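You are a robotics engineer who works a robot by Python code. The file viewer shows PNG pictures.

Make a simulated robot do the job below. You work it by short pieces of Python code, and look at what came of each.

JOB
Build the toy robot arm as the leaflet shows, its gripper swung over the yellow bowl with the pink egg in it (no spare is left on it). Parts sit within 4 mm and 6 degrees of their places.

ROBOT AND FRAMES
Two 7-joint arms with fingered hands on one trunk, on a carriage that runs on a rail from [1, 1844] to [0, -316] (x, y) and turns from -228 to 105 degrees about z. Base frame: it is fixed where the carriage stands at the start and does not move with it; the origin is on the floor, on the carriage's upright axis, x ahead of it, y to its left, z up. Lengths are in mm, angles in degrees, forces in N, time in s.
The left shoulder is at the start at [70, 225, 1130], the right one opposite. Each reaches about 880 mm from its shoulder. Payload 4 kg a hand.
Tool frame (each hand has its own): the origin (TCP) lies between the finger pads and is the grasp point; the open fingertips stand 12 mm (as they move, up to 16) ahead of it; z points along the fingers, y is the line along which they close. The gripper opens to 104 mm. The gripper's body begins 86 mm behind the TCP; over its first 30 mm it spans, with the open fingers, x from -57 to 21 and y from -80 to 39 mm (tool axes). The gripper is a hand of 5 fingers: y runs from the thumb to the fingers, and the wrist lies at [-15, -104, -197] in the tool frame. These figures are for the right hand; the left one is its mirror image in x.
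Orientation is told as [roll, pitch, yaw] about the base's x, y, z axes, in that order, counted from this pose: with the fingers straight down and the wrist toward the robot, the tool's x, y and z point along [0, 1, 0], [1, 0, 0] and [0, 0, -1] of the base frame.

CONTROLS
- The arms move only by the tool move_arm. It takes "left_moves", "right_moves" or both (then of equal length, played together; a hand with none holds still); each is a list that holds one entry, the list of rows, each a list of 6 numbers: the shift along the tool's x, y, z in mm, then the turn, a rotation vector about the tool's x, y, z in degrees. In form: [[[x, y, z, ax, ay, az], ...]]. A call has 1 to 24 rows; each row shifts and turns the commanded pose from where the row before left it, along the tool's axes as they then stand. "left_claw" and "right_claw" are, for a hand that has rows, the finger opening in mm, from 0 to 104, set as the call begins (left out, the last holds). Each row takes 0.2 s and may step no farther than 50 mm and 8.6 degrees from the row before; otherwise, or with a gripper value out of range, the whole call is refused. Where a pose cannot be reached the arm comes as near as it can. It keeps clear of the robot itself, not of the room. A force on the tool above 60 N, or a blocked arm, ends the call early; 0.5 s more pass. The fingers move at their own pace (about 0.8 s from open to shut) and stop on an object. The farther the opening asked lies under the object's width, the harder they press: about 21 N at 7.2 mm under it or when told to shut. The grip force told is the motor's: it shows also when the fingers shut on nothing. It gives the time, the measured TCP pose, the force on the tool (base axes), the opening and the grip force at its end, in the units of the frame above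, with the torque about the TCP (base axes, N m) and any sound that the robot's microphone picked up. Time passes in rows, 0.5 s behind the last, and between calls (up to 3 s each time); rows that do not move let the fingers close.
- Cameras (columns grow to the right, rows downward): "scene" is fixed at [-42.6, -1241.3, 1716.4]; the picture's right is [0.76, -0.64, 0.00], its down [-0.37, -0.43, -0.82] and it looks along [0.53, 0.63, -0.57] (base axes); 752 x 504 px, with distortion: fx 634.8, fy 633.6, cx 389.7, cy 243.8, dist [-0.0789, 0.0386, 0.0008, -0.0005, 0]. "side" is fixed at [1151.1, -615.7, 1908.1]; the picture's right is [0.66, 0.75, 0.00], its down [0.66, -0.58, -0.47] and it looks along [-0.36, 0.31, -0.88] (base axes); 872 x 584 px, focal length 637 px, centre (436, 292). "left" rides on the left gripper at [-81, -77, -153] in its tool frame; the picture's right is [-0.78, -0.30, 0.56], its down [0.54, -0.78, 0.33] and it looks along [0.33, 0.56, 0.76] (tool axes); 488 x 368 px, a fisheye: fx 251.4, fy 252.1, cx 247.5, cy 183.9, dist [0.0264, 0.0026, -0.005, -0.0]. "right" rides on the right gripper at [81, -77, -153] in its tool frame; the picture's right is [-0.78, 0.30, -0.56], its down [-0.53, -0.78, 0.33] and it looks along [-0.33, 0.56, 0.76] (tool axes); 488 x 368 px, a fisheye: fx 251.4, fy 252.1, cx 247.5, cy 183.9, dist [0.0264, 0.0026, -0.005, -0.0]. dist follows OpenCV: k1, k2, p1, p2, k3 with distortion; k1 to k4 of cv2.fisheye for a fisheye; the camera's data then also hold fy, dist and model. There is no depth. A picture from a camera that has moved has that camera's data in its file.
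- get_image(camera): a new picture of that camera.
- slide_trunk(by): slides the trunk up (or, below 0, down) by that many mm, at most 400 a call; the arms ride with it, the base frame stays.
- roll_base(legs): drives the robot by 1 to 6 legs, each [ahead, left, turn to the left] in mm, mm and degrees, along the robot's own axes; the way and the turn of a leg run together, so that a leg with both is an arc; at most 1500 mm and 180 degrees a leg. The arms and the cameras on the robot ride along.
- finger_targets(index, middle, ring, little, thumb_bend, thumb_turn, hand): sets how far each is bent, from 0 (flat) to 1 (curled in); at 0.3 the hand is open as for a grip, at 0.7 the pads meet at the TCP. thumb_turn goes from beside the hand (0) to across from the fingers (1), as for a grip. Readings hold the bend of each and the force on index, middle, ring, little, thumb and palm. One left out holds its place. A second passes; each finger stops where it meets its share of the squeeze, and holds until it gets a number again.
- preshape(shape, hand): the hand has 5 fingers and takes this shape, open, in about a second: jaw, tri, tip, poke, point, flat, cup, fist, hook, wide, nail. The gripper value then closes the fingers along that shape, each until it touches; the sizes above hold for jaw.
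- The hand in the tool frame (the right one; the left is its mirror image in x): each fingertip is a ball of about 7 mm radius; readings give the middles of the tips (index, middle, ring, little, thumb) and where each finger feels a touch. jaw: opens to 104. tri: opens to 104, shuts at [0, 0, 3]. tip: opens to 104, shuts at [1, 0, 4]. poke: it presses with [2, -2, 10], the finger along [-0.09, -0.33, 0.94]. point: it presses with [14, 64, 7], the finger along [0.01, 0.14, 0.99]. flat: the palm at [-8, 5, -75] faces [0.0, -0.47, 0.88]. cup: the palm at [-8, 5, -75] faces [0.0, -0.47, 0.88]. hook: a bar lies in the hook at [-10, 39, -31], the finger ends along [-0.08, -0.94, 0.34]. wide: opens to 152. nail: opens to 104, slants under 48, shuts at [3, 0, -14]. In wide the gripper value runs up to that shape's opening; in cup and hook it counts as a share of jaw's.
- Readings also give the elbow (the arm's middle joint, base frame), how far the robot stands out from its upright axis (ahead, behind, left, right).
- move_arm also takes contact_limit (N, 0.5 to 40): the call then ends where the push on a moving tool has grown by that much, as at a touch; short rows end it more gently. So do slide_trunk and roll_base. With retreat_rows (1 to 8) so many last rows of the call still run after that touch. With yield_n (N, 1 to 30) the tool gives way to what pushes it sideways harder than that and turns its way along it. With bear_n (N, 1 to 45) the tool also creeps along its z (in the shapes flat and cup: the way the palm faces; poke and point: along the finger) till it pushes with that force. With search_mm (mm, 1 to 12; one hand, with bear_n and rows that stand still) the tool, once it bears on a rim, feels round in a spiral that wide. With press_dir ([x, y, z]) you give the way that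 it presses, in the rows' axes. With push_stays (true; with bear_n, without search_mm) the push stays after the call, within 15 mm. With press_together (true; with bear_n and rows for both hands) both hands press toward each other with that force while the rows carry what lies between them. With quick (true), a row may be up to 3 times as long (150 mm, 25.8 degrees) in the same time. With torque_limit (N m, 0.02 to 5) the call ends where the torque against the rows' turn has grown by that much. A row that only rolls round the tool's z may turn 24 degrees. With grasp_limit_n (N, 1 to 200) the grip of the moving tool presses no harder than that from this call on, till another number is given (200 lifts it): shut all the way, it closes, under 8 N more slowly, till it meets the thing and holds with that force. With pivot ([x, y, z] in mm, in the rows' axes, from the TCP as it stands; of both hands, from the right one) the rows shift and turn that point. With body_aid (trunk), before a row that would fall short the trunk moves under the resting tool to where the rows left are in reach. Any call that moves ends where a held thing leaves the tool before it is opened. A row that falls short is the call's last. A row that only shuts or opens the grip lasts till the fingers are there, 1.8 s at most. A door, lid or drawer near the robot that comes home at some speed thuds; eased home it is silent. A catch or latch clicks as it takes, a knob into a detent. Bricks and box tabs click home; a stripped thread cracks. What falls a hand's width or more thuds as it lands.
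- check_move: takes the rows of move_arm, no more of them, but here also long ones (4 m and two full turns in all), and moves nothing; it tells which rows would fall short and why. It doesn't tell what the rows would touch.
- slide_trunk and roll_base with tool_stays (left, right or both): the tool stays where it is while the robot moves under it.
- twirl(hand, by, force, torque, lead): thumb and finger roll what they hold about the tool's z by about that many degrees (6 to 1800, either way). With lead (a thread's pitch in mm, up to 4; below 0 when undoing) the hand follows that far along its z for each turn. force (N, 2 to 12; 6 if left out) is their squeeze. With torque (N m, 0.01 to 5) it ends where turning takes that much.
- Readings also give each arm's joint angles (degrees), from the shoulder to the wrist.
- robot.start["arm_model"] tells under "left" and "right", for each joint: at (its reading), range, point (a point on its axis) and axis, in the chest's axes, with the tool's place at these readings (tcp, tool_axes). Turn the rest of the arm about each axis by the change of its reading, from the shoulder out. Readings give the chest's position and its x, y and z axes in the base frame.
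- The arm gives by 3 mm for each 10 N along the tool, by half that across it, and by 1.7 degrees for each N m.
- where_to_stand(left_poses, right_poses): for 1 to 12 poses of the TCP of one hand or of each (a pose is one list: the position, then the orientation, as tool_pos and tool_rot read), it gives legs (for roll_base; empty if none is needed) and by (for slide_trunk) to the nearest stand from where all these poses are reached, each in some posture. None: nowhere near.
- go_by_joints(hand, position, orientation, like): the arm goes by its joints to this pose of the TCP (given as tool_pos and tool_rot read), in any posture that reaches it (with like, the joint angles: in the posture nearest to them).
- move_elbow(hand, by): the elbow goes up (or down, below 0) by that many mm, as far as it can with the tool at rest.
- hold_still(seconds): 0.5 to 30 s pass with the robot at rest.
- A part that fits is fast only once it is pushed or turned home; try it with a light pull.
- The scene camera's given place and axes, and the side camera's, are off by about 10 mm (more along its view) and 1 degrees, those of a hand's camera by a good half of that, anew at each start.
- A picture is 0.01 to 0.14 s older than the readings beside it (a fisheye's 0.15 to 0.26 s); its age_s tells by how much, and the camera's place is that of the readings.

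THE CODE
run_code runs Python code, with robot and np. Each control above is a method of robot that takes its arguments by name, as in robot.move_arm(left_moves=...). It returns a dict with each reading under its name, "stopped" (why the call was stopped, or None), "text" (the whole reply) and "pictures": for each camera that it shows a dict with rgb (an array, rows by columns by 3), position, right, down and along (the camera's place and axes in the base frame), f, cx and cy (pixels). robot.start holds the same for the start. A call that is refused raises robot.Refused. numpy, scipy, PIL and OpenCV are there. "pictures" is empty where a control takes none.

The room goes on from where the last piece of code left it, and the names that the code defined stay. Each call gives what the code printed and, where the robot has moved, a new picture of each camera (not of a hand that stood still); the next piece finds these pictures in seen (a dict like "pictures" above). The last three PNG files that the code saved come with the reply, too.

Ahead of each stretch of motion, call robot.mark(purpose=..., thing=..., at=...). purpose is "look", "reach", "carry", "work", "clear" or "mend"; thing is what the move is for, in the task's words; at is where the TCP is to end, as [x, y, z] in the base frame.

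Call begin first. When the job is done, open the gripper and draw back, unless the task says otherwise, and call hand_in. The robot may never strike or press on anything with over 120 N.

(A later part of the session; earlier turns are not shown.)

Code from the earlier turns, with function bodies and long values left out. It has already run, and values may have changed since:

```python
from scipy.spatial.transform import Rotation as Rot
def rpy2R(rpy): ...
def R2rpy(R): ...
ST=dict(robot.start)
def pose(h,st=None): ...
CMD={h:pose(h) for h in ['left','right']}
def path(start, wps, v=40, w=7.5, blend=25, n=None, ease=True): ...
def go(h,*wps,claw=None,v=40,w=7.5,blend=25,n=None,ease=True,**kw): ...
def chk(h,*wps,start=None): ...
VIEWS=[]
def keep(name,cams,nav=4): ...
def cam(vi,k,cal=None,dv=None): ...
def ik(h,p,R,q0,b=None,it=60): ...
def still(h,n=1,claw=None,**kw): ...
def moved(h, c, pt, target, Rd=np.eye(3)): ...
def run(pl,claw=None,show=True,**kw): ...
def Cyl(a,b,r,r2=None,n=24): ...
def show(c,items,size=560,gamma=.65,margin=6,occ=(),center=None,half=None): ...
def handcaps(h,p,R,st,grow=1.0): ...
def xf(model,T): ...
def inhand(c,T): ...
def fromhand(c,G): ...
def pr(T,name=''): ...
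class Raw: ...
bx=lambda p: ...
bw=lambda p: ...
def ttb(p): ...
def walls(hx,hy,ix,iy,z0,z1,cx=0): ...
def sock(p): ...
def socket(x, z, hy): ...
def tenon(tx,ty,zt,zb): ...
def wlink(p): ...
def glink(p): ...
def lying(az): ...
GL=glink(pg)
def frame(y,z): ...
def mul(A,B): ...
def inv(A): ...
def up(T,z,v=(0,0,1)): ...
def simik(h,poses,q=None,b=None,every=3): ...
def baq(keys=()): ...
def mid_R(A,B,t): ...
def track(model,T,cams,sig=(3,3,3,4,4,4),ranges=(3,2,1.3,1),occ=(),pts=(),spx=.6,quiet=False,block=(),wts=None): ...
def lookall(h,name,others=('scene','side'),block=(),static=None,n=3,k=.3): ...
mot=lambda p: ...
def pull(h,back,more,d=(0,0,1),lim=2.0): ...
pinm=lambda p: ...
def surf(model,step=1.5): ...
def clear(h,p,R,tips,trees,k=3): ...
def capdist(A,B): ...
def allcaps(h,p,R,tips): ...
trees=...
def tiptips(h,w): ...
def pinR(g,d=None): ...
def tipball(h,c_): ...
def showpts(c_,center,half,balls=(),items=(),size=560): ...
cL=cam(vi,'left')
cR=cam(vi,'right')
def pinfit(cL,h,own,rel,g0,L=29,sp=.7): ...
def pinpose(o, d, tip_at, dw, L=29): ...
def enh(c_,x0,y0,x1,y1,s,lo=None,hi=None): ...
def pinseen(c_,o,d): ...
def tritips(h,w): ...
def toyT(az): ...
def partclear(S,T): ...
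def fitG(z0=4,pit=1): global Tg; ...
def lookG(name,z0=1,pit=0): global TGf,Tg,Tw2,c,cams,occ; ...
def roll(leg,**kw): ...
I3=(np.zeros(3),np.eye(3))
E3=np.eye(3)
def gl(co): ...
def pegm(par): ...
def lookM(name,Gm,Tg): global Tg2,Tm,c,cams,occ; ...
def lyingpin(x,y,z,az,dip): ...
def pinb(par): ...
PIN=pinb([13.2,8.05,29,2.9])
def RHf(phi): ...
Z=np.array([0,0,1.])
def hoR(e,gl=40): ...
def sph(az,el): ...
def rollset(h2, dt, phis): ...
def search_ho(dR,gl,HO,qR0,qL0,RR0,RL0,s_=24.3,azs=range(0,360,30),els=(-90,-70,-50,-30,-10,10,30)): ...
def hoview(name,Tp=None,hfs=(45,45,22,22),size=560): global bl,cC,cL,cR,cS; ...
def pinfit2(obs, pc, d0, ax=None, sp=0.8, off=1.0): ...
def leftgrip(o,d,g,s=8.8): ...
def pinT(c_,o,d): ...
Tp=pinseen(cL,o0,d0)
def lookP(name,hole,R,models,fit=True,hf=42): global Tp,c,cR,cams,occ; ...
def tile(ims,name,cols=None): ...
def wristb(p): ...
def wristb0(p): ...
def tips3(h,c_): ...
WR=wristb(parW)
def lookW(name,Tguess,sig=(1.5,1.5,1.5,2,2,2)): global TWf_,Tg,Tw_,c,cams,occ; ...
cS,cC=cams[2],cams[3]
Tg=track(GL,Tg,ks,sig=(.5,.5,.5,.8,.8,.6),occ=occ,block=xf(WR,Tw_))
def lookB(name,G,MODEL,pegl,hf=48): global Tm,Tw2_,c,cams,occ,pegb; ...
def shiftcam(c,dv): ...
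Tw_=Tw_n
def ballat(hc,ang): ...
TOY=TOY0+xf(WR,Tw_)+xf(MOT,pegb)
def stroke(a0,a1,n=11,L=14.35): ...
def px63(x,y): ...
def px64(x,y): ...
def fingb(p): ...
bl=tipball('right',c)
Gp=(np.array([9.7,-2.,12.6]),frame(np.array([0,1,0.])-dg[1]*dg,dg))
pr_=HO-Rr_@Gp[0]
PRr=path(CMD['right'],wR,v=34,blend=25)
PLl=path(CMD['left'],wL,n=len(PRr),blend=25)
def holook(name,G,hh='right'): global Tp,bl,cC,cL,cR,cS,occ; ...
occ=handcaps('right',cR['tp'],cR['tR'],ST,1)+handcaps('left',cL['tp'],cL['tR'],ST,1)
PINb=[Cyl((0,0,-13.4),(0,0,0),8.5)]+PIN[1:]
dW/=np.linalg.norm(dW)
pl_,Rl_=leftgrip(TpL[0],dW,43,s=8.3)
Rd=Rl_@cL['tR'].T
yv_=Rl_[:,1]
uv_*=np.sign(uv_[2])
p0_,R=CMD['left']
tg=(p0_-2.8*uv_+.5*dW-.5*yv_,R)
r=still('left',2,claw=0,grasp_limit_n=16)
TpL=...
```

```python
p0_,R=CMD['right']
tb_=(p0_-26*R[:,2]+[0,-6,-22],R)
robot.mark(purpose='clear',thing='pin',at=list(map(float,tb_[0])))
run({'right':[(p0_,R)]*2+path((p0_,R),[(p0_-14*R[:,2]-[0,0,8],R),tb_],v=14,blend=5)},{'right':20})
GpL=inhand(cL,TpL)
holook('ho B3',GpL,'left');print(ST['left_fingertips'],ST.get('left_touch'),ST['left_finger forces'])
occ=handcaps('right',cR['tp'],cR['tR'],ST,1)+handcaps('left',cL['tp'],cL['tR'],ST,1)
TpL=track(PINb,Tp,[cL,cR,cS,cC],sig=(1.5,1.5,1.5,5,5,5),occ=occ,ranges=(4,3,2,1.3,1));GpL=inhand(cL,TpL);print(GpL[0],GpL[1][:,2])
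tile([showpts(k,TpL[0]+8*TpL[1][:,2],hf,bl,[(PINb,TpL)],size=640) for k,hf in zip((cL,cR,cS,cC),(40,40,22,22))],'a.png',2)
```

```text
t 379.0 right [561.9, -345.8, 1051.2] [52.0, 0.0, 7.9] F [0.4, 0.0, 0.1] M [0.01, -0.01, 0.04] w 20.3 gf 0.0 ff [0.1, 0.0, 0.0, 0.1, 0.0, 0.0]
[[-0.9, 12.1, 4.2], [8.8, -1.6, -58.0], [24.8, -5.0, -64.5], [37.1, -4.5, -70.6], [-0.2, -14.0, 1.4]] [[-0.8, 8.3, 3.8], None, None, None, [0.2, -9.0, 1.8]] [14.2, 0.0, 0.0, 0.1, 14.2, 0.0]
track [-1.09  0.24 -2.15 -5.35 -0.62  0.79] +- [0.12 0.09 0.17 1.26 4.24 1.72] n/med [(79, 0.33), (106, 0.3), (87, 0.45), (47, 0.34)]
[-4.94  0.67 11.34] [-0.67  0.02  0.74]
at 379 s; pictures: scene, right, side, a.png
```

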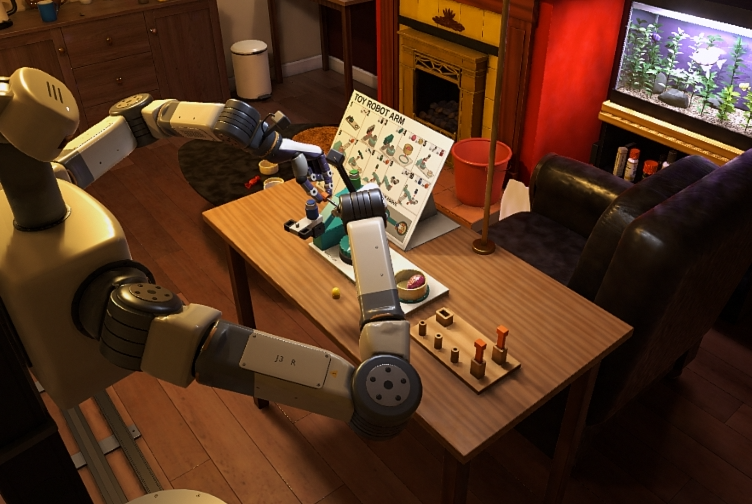

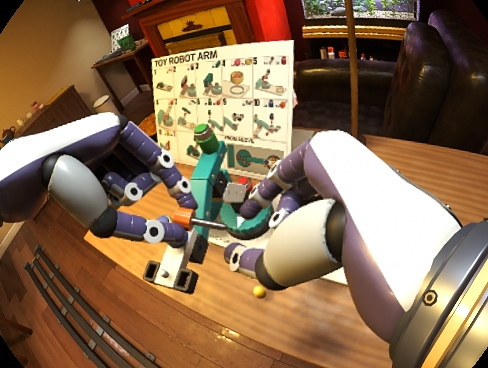

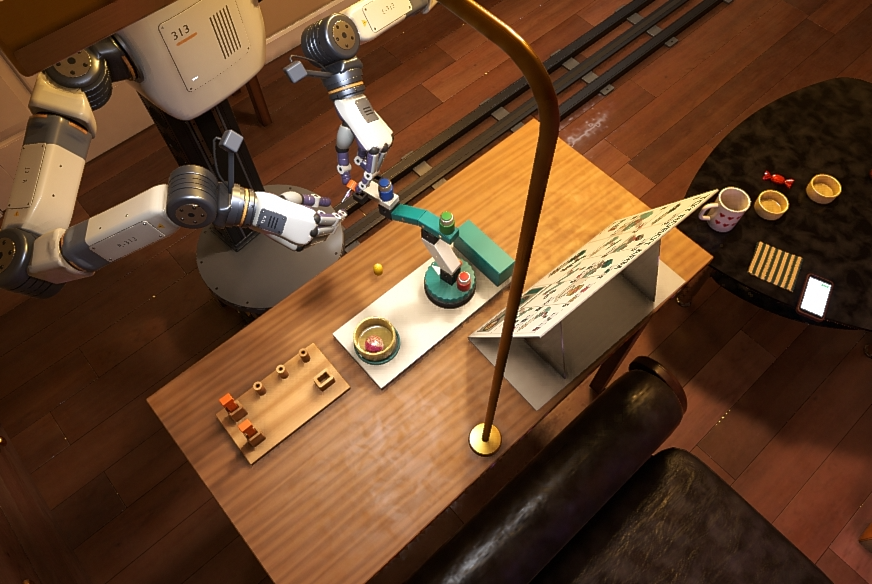

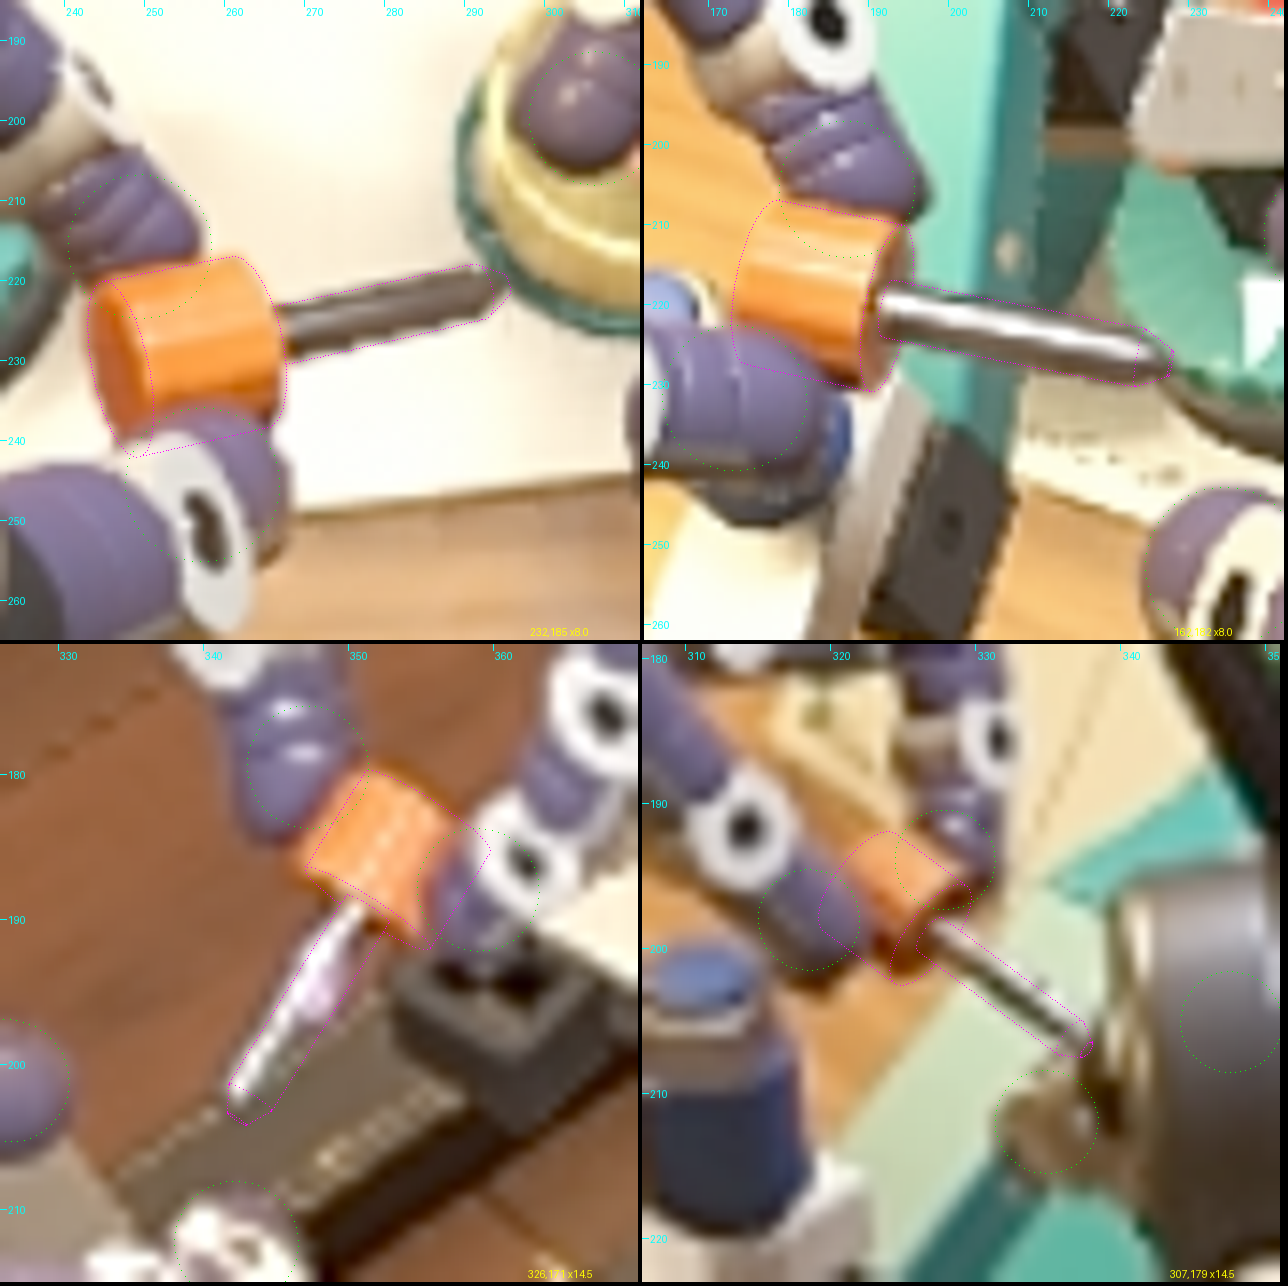

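```python
o=np.array([-5.45,.2,10.4]);d=GpL[1][:,2].copy()
dpin=Tg[1][:,1]+Tw_[1][:,1];dpin/=np.linalg.norm(dpin)
hole3=mul(Tg,(np.array([100,-13.5,-4.]),E3))[0];print(hole3,Tw_[0]-13.5*dpin,dpin)
PL=pinpose(o,d,hole3-7*dpin,dpin);PLend=pinpose(o,d,hole3+29*dpin,dpin);print(PL[0],R2rpy(PL[1]))
trt={'toy':trees['toy']}
print('left end',clear('left',*PLend,np.array(ST['left_fingertips'],float),trt,5))
yaw3=np.degrees(np.arctan2(dpin[0],-dpin[1]))
for rl in (58,68,75):
    Rb_=rpy2R([rl,0,yaw3]);tp_=tiptips('right',4)
    pb_=hole3+(27+8)*dpin-[0,0,9]-Rb_@np.array([.5,0,3.4])
    q,e,_=ik('right',pb_,Rb_,ST['right_joint angles'],None,80)
    print(rl,pb_,q.round(),e,clear('right',pb_,Rb_,tp_,dict(trt,base=trees['base']),5))
```

```text
[ 559.14 -220.96  948.18] [ 559.12 -220.97  948.79] [ 0.2  -0.98  0.02]
[ 549.94 -174.46  950.33] [-48.68  -0.03  10.04]
left end {'toy': [(0.2, 'idxD'), (2.3, 'th2'), (2.8, 'thD'), (6.6, 'idxM'), (9.0, 'th1')]}
58 [ 566.58 -258.37  941.15] [ 52.  43. -58. 108.  61. -36.  74.] 0.0011765310833669956 {'toy': [(-0.6, 'idxD'), (0.7, 'thD'), (7.2, 'idxM'), (8.8, 'th2'), (11.5, 'th1')], 'base': [(126.1, 'litP'), (127.1, 'litM'), (134.8, 'ringP'), (135.5, 'palm3'), (135.8, 'ringM')]}
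68 [ 566.62 -258.56  940.58] [ 47.  43. -57. 106.  69. -26.  68.] 0.01914798745918202 {'toy': [(-0.6, 'idxD'), (0.7, 'thD'), (8.5, 'idxM'), (12.1, 'th2'), (15.6, 'th1')], 'base': [(117.1, 'litP'), (118.1, 'litM'), (120.2, 'palm3'), (127.4, 'ringP'), (127.5, 'litD')]}
75 [ 566.63 -258.63  940.17] [ 45.  44. -58. 104.  80. -18.  61.] 0.03246478576154909 {'toy': [(-0.6, 'idxD'), (0.6, 'thD'), (9.2, 'idxM'), (14.3, 'th2'), (18.5, 'th1')], 'base': [(109.8, 'palm3'), (111.2, 'litP'), (112.2, 'litM'), (121.0, 'litD'), (122.4, 'ringP')]}
at 379 s; pictures: none, as the robot has not moved
```

```python
tipsL=np.array(ST['left_fingertips'],float)
def pinpose2(tip_at,ang):
    p,R=pinpose(o,d,tip_at,dpin);Rq=Rot.from_rotvec(dpin*np.radians(ang)).as_matrix();R=Rq@R
    return np.array(tip_at)-R@(o+29*d),R
for ang in (-24,-16,-8,0,8,16,24):
    Pe=pinpose2(hole3+29*dpin,ang);q,e,_=ik('left',*Pe,ST['left_joint angles'],None,80)
    print(ang,R2rpy(Pe[1]).round(),q.round(),clear('left',*Pe,tipsL,trt,5))
```

```text
-24 [-49.  24.   9.] [ 71.  43. -71. 102.  80. -55.  84.] {'toy': [(0.2, 'idxD'), (2.8, 'thD'), (6.5, 'idxM'), (10.1, 'th2'), (18.2, 'idxP')]}
-16 [-49.  16.  10.] [ 71.  45. -72. 107.  71. -50.  87.] {'toy': [(0.2, 'idxD'), (2.8, 'thD'), (6.5, 'idxM'), (7.1, 'th2'), (14.7, 'th1')]}
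-8 [-49.   8.  10.] [ 70.  47. -74. 111.  61. -45.  91.] {'toy': [(0.2, 'idxD'), (2.8, 'thD'), (4.5, 'th2'), (6.5, 'idxM'), (11.2, 'th1')]}
0 [-49.  -0.  10.] [ 68.  48. -75. 115.  48. -42.  96.] {'toy': [(0.2, 'idxD'), (2.3, 'th2'), (2.8, 'thD'), (6.6, 'idxM'), (9.0, 'th1')]}
8 [-49.  -8.  10.] [ 66.  49. -75. 117.  35. -39. 101.] {'toy': [(0.2, 'idxD'), (0.8, 'th2'), (2.8, 'thD'), (6.7, 'idxM'), (8.5, 'th1')]}
16 [-48. -16.  10.] [ 63.  50. -75. 119.  20. -37. 106.] {'toy': [(0.3, 'idxD'), (1.0, 'th2'), (2.8, 'thD'), (7.6, 'idxM'), (8.5, 'th1')]}
24 [-48. -24.  10.] [ 58.  50. -74. 120.   6. -36. 111.] {'toy': [(0.3, 'idxD'), (2.7, 'thD'), (3.1, 'th2'), (7.1, 'idxM'), (8.5, 'th1')]}
at 379 s; pictures: none, as the robot has not moved
```

```python
ANG=-16
PL=pinpose2(hole3-8*dpin,ANG)
Rb_=rpy2R([58,0,yaw3]);tpb=tiptips('right',4)
pb_=hole3+(27+8)*dpin-[0,0,9]-Rb_@np.array([.5,0,3.4]);PRb=(pb_+5*dpin,Rb_)
wL=[(np.array([549,-225,1075.]),mid_R(CMD['left'][1],PL[1],.35)),(PL[0]-18*dpin+[0,0,95],PL[1]),(PL[0]-12*dpin+[0,0,5],PL[1]),PL]
wR=[(PRb[0]+50*dpin+[0,0,25],Rb_),(PRb[0]+14*dpin,Rb_),PRb]
PLl=path(CMD['left'],wL,v=26,blend=14);PRr=path(CMD['right'],wR,n=len(PLl),blend=12)
pins=surf(PINb,2.)
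GpL=(o,frame(np.array([0,1,0.])-d[1]*d,d))
print(len(PLl),chk('left',*PLl)[:30],chk('right',*PRr)[:30])
cl_=[(clear('left',*a,tipsL,trt,1)['toy'][0],partclear(pins,mul(a,GpL))['toy'],clear('right',*b,tiptips('right',10),trt,1)['toy'][0]) for a,b in zip(PLl,PRr)]
for x in cl_: print(x)
if min(x[0][0] for x in cl_)>8 and min(x[1] for x in cl_)>5 and min(x[2][0] for x in cl_)>3:
    robot.mark(purpose='carry',thing='pin',at=list(map(float,PL[0])))
    run({'left':PLl,'right':PRr},{'right':4})
    ARMN=xf(GL,Tg)+xf(WR,Tw_)
    Rh=np.c_[np.cross(dpin,Z)/np.linalg.norm(np.cross(dpin,Z)),dpin,np.cross(np.cross(dpin,Z),dpin)/np.linalg.norm(np.cross(dpin,Z))];print(Rh)
    lookP('pinB pre',hole3,Rh,ARMN)
```

```text
11 every row is in reach
left fin every row is in reach
right fi
((50.0, 'idxD'), 48.6, (91.3, 'idxD'))
((43.9, 'idxD'), 43.6, (79.2, 'thD'))
((46.2, 'idxD'), 44.6, (67.9, 'thD'))
((43.4, 'idxD'), 40.6, (58.1, 'thD'))
((47.2, 'idxD'), 34.1, (50.5, 'thD'))
((58.0, 'idxD'), 35.8, (45.7, 'thD'))
((57.3, 'idxD'), 28.5, (38.9, 'thD'))
((51.0, 'thD'), 23.0, (30.5, 'thD'))
((41.3, 'thD'), 21.0, (23.2, 'th2'))
((36.5, 'thD'), 16.4, (10.8, 'idxD'))
((30.5, 'thD'), 8.1, (4.3, 'idxD'))
t 381.7 left [549.4, -173.1, 948.7] [-48.9, 16.1, 9.6] F [0.1, 0.3, -0.9] M [0.0, -0.01, 0.02] w 13.1 gf 15.9 ff [14.3, 0.0, 0.0, 0.0, 14.2, 0.1]
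t 381.7 right [565.8, -263.4, 939.8] [57.9, 0.3, 11.2] F [0.4, -0.1, 0.0] M [0.01, 0.03, 0.02] w 2.9 gf 0.1 ff [0.0, 0.1, 0.0, 0.0, 0.1, 0.0]
[[-0.98  0.2  -0.  ]
 [-0.2  -0.98  0.02]
 [ 0.    0.02  1.  ]]
reloc2 [ 0.69 -1.52 -1.07  0.21  0.17  0.07] n 1099 scores [461, 461, 459, 459, 456]
reloc2 [ 0.34  0.42 -1.1  -0.25  0.08 -0.52] n 952 scores [360, 358, 355, 355, 324]
seen-cmd [-0.03 -1.46 -2.77]
tip-hole [ 0.33 -6.64 -3.03] dir [-0.    1.   -0.01]
right tips [[ -8.16  12.25 -11.85]
 [ 11.45  13.54 -11.62]]
at 382 s; pictures: scene, right, left, side, a.png
```

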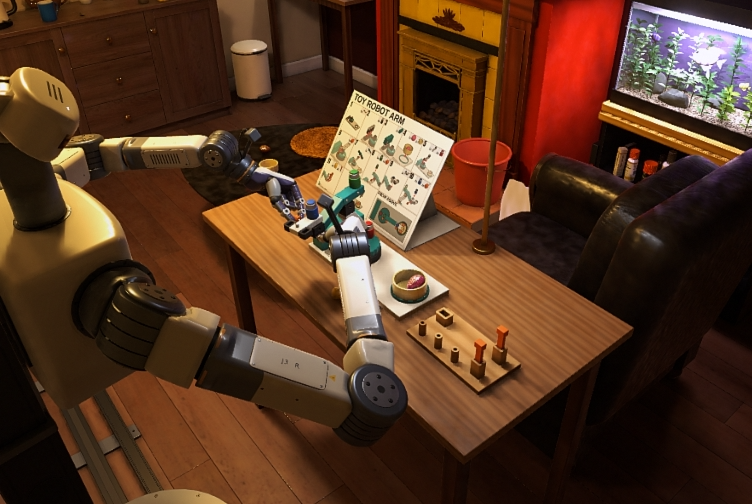

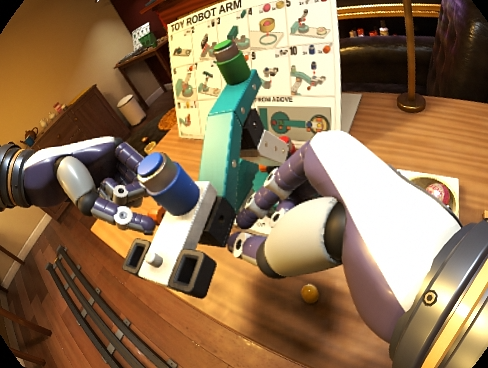

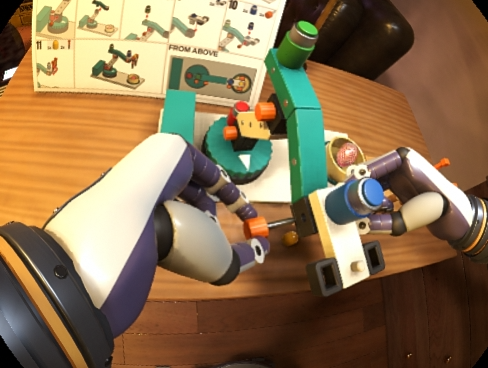

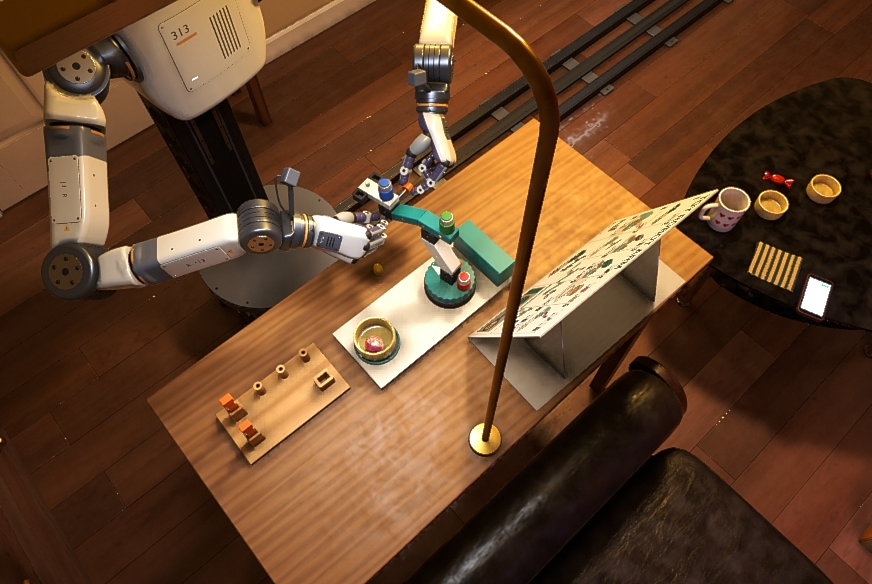

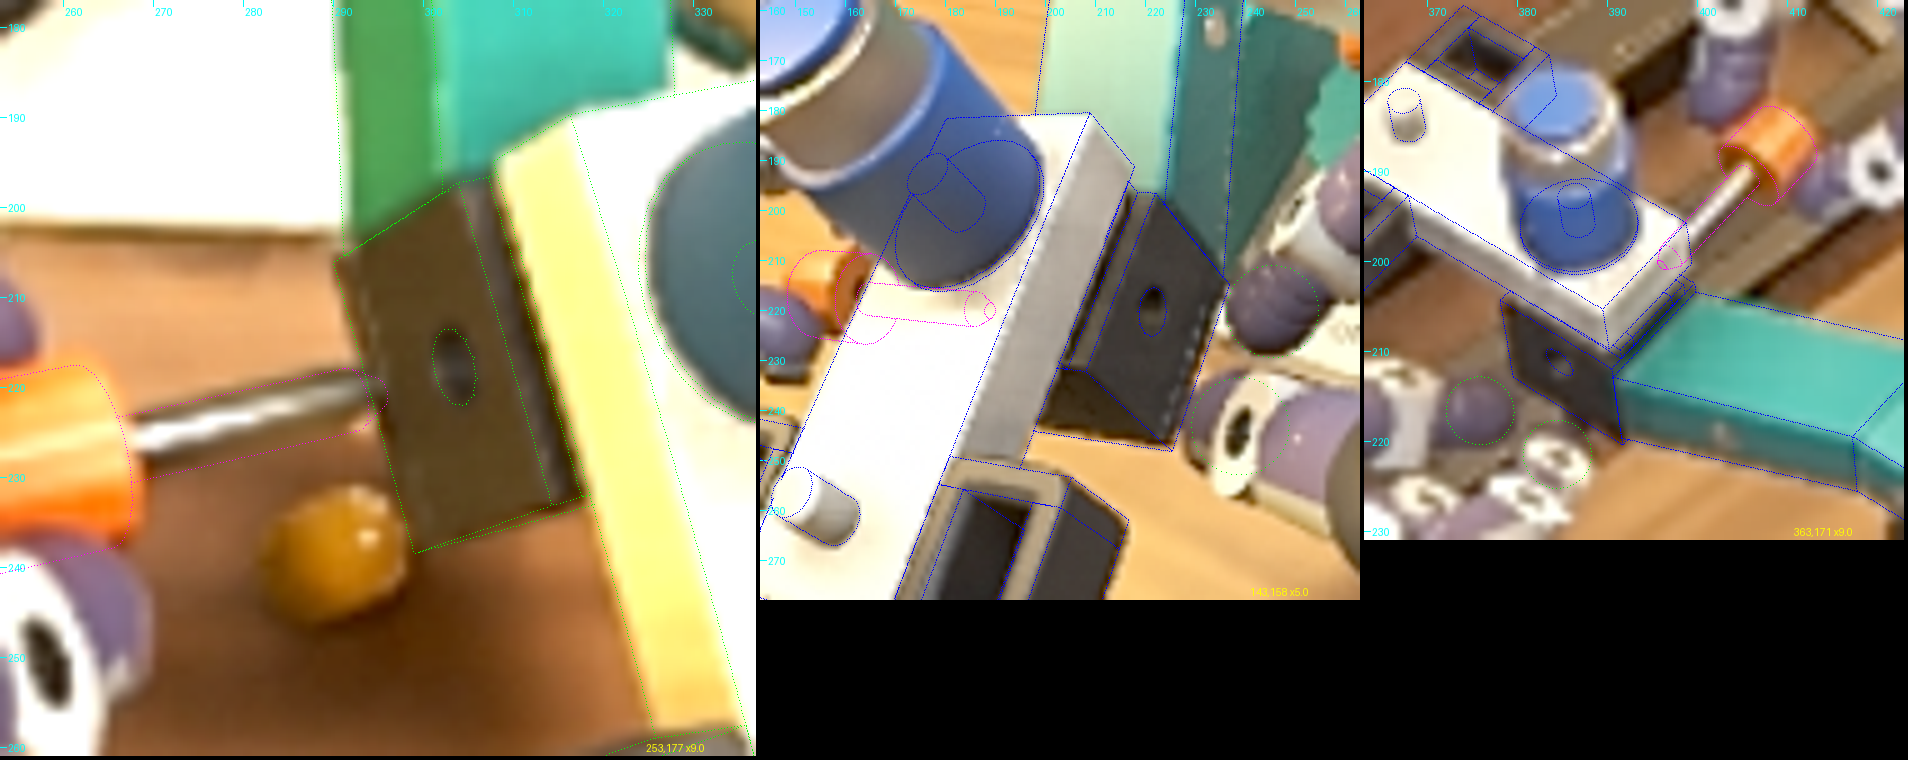

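```python
e_=Rh.T@(Tp[0]+29*Tp[1][:,2]-hole3)
tL=(CMD['left'][0]+Rh@(np.array([0,-2.2,0])-e_),CMD['left'][1])
tR=(CMD['right'][0]+Rh@np.array([-1.4,-4.6,2.4]),CMD['right'][1])
run({'left':path(CMD['left'],[tL],n=2),'right':path(CMD['right'],[tR],n=2)})
lookP('pinB pre2',hole3,Rh,ARMN,hf=30)
```

```text
t 382.5 left [549.3, -177.6, 951.7] [-48.9, 16.1, 9.7] F [-0.6, -0.6, 0.1] M [0.04, 0.01, 0.0] w 13.1 gf 15.9 ff [14.2, 0.0, 0.1, 0.1, 14.3, 0.0]
t 382.5 right [566.5, -258.5, 942.1] [57.9, 0.3, 11.2] F [-0.3, -0.5, -0.3] M [0.02, -0.01, 0.0] w 3.3 gf 0.0 ff [0.3, 0.1, 0.0, 0.1, 0.1, 0.0]
reloc2 [ 0.89  0.26 -0.93  0.21  0.17  0.13] n 1092 scores [437, 435, 435, 433, 414]
reloc2 [-0.05 -0.3  -1.27 -0.15  0.05 -0.39] n 944 scores [355, 348, 331, 328, 229]
seen-cmd [-0.21 -0.19 -2.17]
tip-hole [-0.15 -3.47  0.6 ] dir [-0.    1.   -0.01]
right tips [[-9.73  8.06 -9.93]
 [ 9.88  9.41 -9.72]]
at 383 s; pictures: scene, right, left, side, a.png
```

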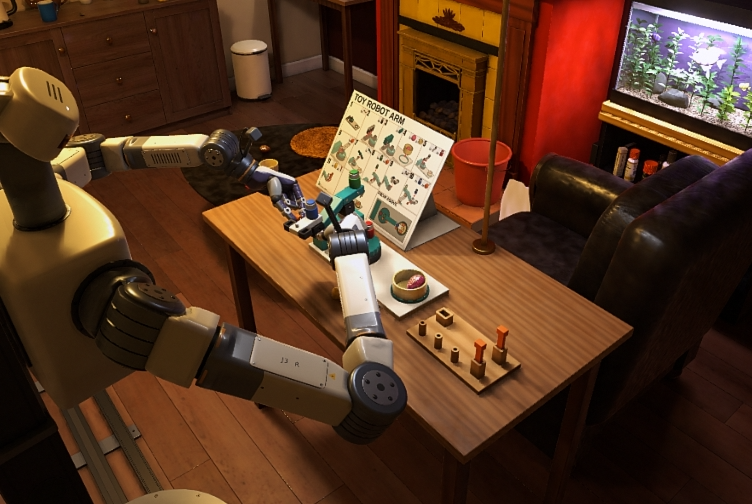

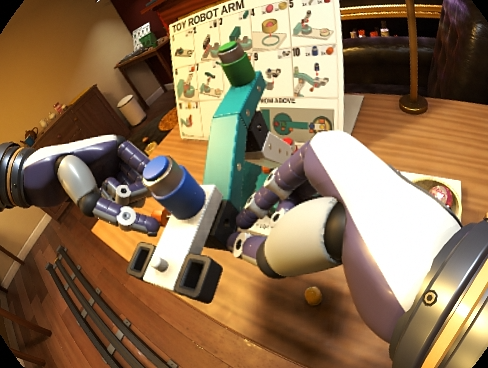

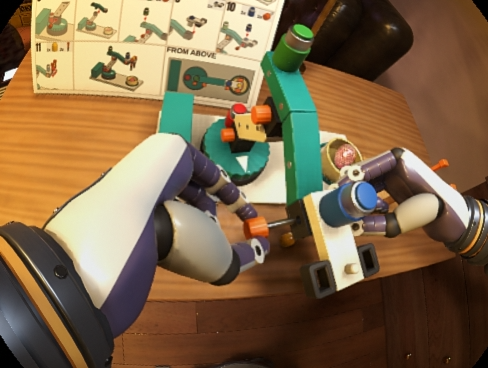

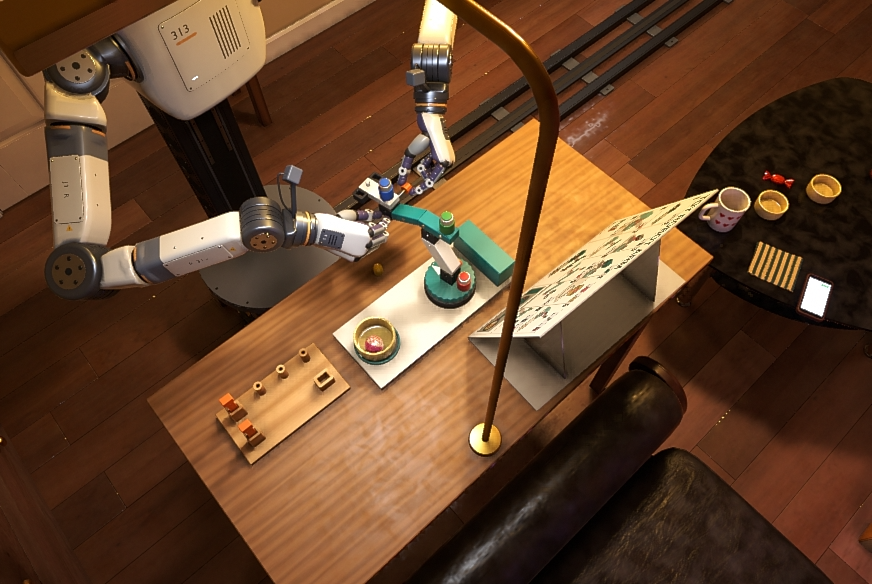

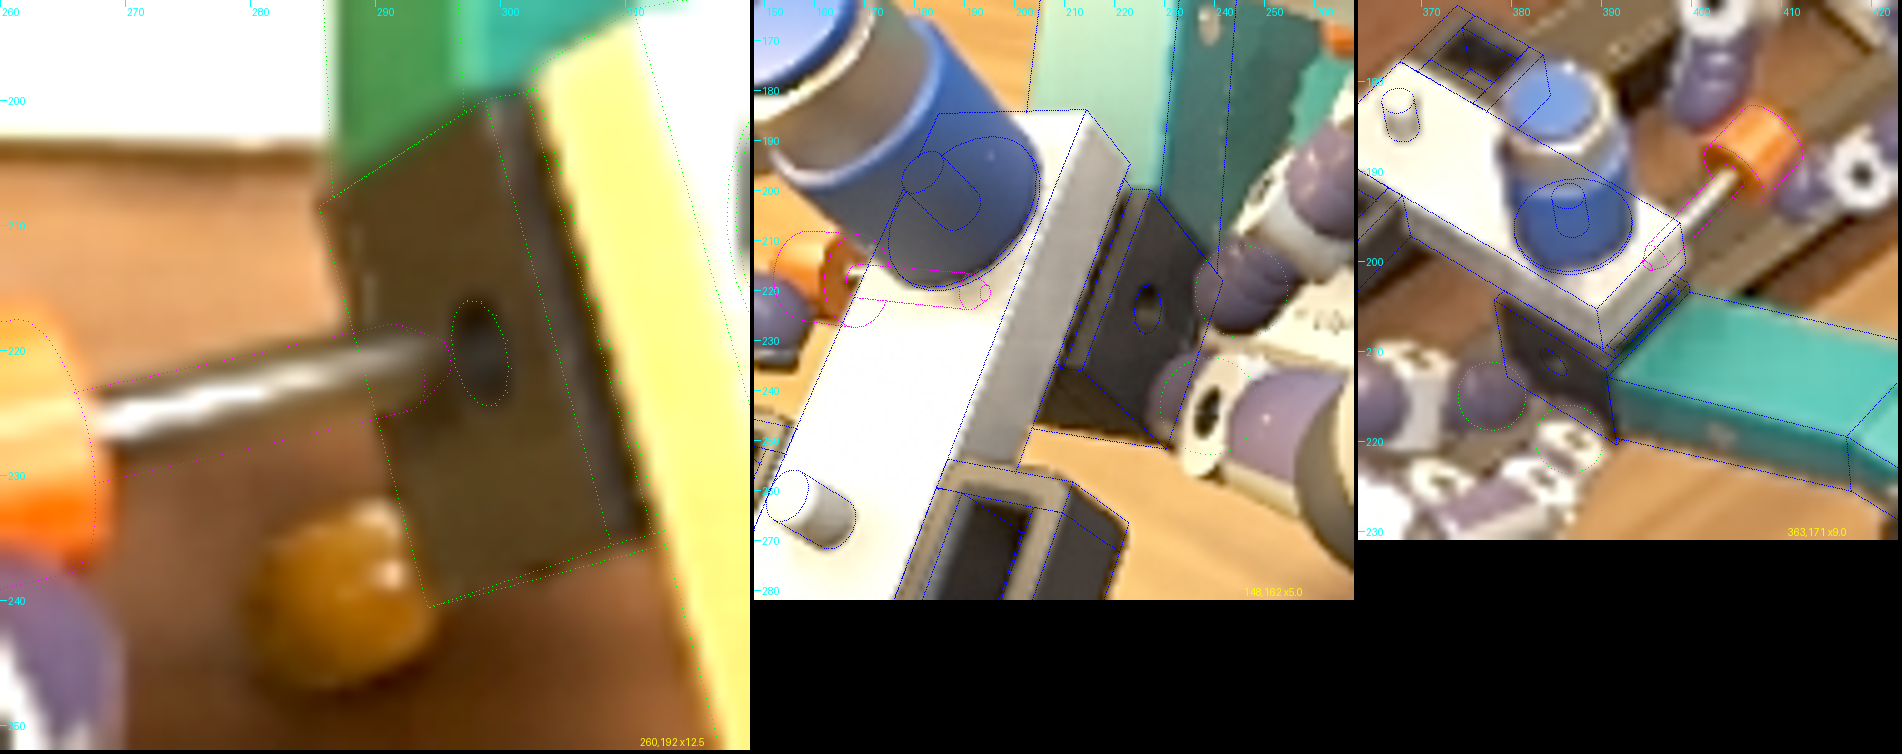

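```python
p0_,R=CMD['left'];p0_=p0_+Rh@np.array([.1,0,-.3])
robot.mark(purpose='work',thing='pin',at=list(map(float,p0_+33*dpin)))
pst=pose('left')[0]
r=run({'left':[(p0_+x*dpin,R) for x in (2,4,6,8,10.5,13,15.5,18,21,24,27,29.5,31.5,33,34.2)]},contact_limit=4)
print(r['stopped'],Rh.T@(pose('left')[0]-pst),r['right_finger forces'],r['right_ft_force'])
lookP('pinB in',hole3,Rh,ARMN,hf=36)
```

```text
STOPPED: stopped in row 14 (left hand): the force on the tool changed by as much as was asked; the commanded pose now lies on the row's line, as far along as the tool got
t 385.9 left [557.9, -203.3, 952.5] [-48.8, 16.1, 9.8] F [0.2, 2.1, -0.8] M [0.03, 0.04, 0.11] w 12.3 gf 15.9 ff [17.8, 0.0, 0.0, 0.0, 13.8, 0.0]
stopped in row 14 (left hand): the force on the tool changed by as much as was asked; the commanded pose now lies on the row's line, as far along as the tool got [-3.42 26.89  0.34] [1.8, 0.0, 0.1, 0.1, 0.0, 0.1] [0.9, -0.7, 0.5]
reloc2 [-1.63  1.04 -1.85 -0.28 -0.53 -0.06] n 1026 scores [331, 329, 321, 297, 288]
reloc2 [-0.85  0.8   0.66 -0.08  0.4  -0.03] n 943 scores [197, 193, 186, 184, 169]
seen-cmd [-0.1   0.66 -2.17]
tip-hole [-0.27 22.18  0.63] dir [0. 1. 0.]
right tips [[-9.47  6.86 -8.54]
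 [ 9.82  9.81 -7.79]]
at 386 s; pictures: scene, left, side, a.png
```

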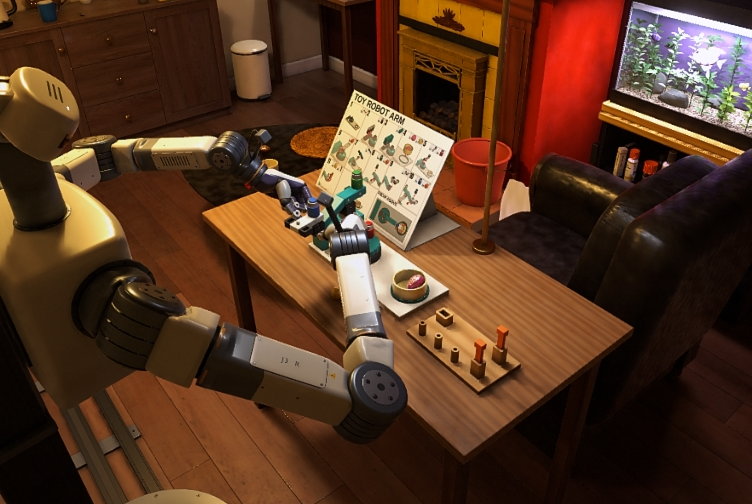

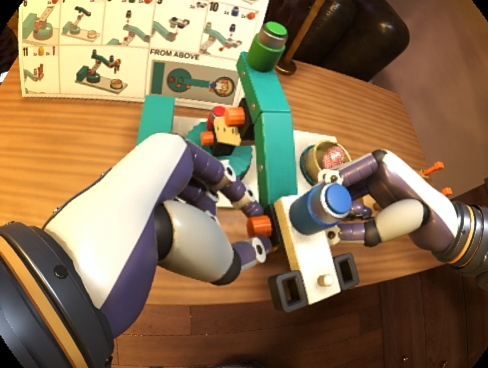

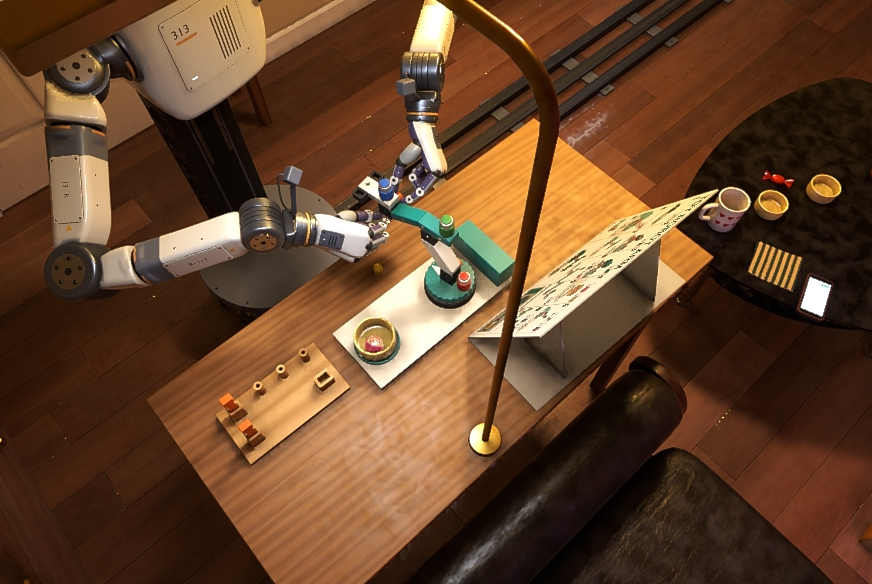

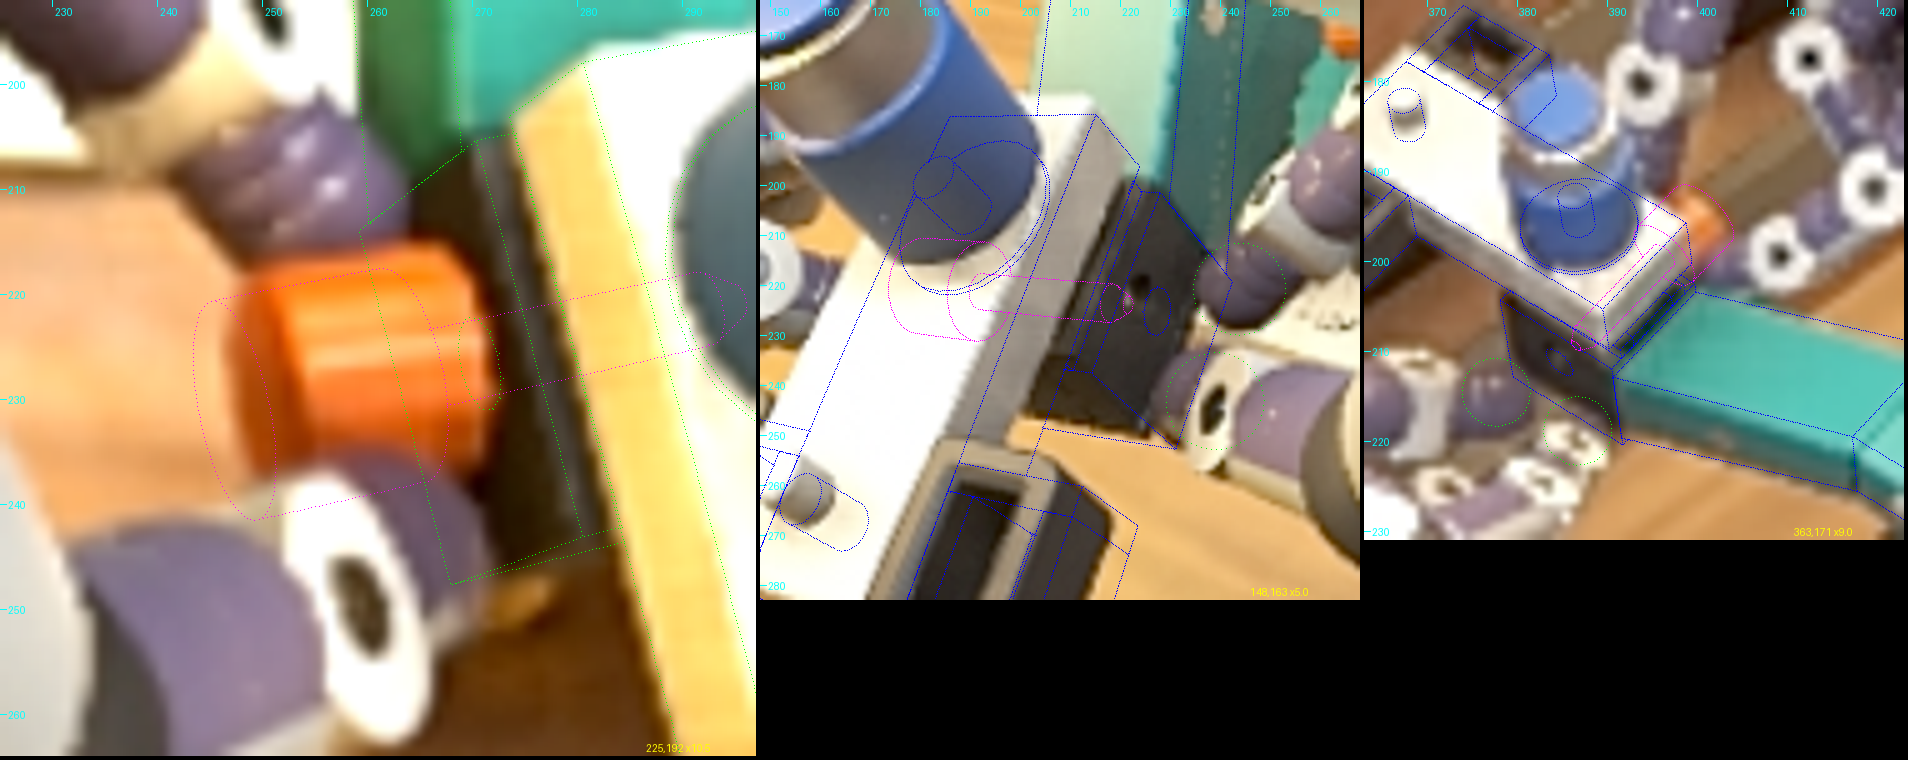

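```python
v1,v2=len(VIEWS)-2,len(VIEWS)-1
print(r['text'][:1800]);print(CMD['left'][0],pose('left')[0],p0_+33*dpin)
ims=[]
for nm,ce_,hf in (('side',[640,-215,930],62),('scene',[640,-215,930],52)):
    for vi in (v1,v2):
        ims.append(show(cam(vi,nm),[(TOY,I3,(255,0,255))],center=np.array(ce_,float),half=hf,size=900,gamma=.7))
tile(ims,'a.png',2)
```

```text
time: 385.9
left_tool_pos: [557.9, -203.3, 952.5]
left_tool_rot: [-48.8, 16.1, 9.8]
left_ft_force: [0.2, 2.1, -0.8]
left_moment: [0.03, 0.04, 0.11]
left_grip_width: 12.3
left_gripper_force: 15.9
left_shape: tip
left_bend: [0.65, 1.0, 1.0, 1.0, 0.64, 1.0]
left_finger forces: [17.8, 0.0, 0.0, 0.0, 13.8, 0.0]
left_fingertips: [[-6.2, 11.8, 3.9], [8.8, -1.6, -58.0], [24.1, -4.5, -65.5], [37.0, -4.8, -70.9], [-1.5, -14.2, 2.6]]
left_touch: [[-7.9, 9.1, 6.1], -, -, -, [-2.8, -9.2, 2.1]]
left_joint angles: [71.6, 45.9, -72.9, 106.9, 72.3, -49.7, 86.3]
left_elbow: [245.5, 173.1, 1056.6]
right_tool_pos: [568.0, -259.5, 941.7]
right_tool_rot: [57.9, 0.3, 11.2]
right_ft_force: [0.9, -0.7, 0.5]
right_moment: [-0.01, 0.0, -0.01]
right_grip_width: 0.9
right_gripper_force: 0.1
right_shape: tip
right_bend: [0.67, 0.93, 0.95, 0.96, 0.69, 1.0]
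right_finger forces: [1.8, 0.0, 0.1, 0.1, 0.0, 0.1]
right_fingertips: [[0.7, 9.2, 5.3], [-8.5, -4.3, -46.8], [-24.5, -6.7, -56.2], [-36.6, -9.0, -62.8], [-0.4, -10.1, 2.5]]
right_touch: [[4.3, 12.2, 12.9], -, -, -, -]
right_joint angles: [50.8, 42.5, -56.5, 107.9, 61.6, -37.6, 72.5]
right_elbow: [332.6, -720.9, 975.0]
left joints allow a turn about the tool's z of: [30.0, -150.0]
trunk travel left (down, up): [-629.0, 311.0]
robot x, y, heading: [0.9, -315.9, 7.2]
stands out: [622.0, 228.0, 2377.0, 521.0]
chest position: [0.1, -316.4, 1133.3]
chest axes: [[0.9919, 0.1273, -0.0002], [-0.1273, 0.9919, -0.0001], [0.0002, 0.0001, 1.0]]
stopped in row 14 (left hand): the force on the tool changed by as much as was asked; the commanded pose now lies on the row's line, as far along as the tool got
[ 556.78 -203.51  953.45] [ 557.9 -203.3  952.5] [ 558.06 -209.95  953.56]
Traceback (most recent call last):
  File "code222", line 6, in <module>
    ims.append(show(cam(vi,nm),[(TOY,I3,(255,0,255))],center=np.array(ce_,float),half=hf,size=900,gamma=.7))
                    ~~~^^^^^^^
  File "code8", line 29, in cam
    c=dict(V[k]);x=cal[k]
           ~^^^
KeyError: 'scene'
at 386 s; pictures: none, as the robot has not moved
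```

```python
keep('pinB in b',['left','right','side','scene']);v2=len(VIEWS)-1
v0=[i for i,V_ in enumerate(VIEWS) if V_.get('name')=='ho B3'][0];v1=[i for i,V_ in enumerate(VIEWS) if V_.get('name')=='pinB pre2'][0]
ims=[]
for nm,ce_,hf,va in (('side',[640,-215,930],62,v1),('scene',[640,-215,930],52,v0)):
    for vi in (va,v2):
        ims.append(show(cam(vi,nm),[(TOY,I3,(255,0,255))],center=np.array(ce_,float),half=hf,size=900,gamma=.7))
tile(ims,'a.png',2)
```

```text
at 386 s; pictures: a.png
```

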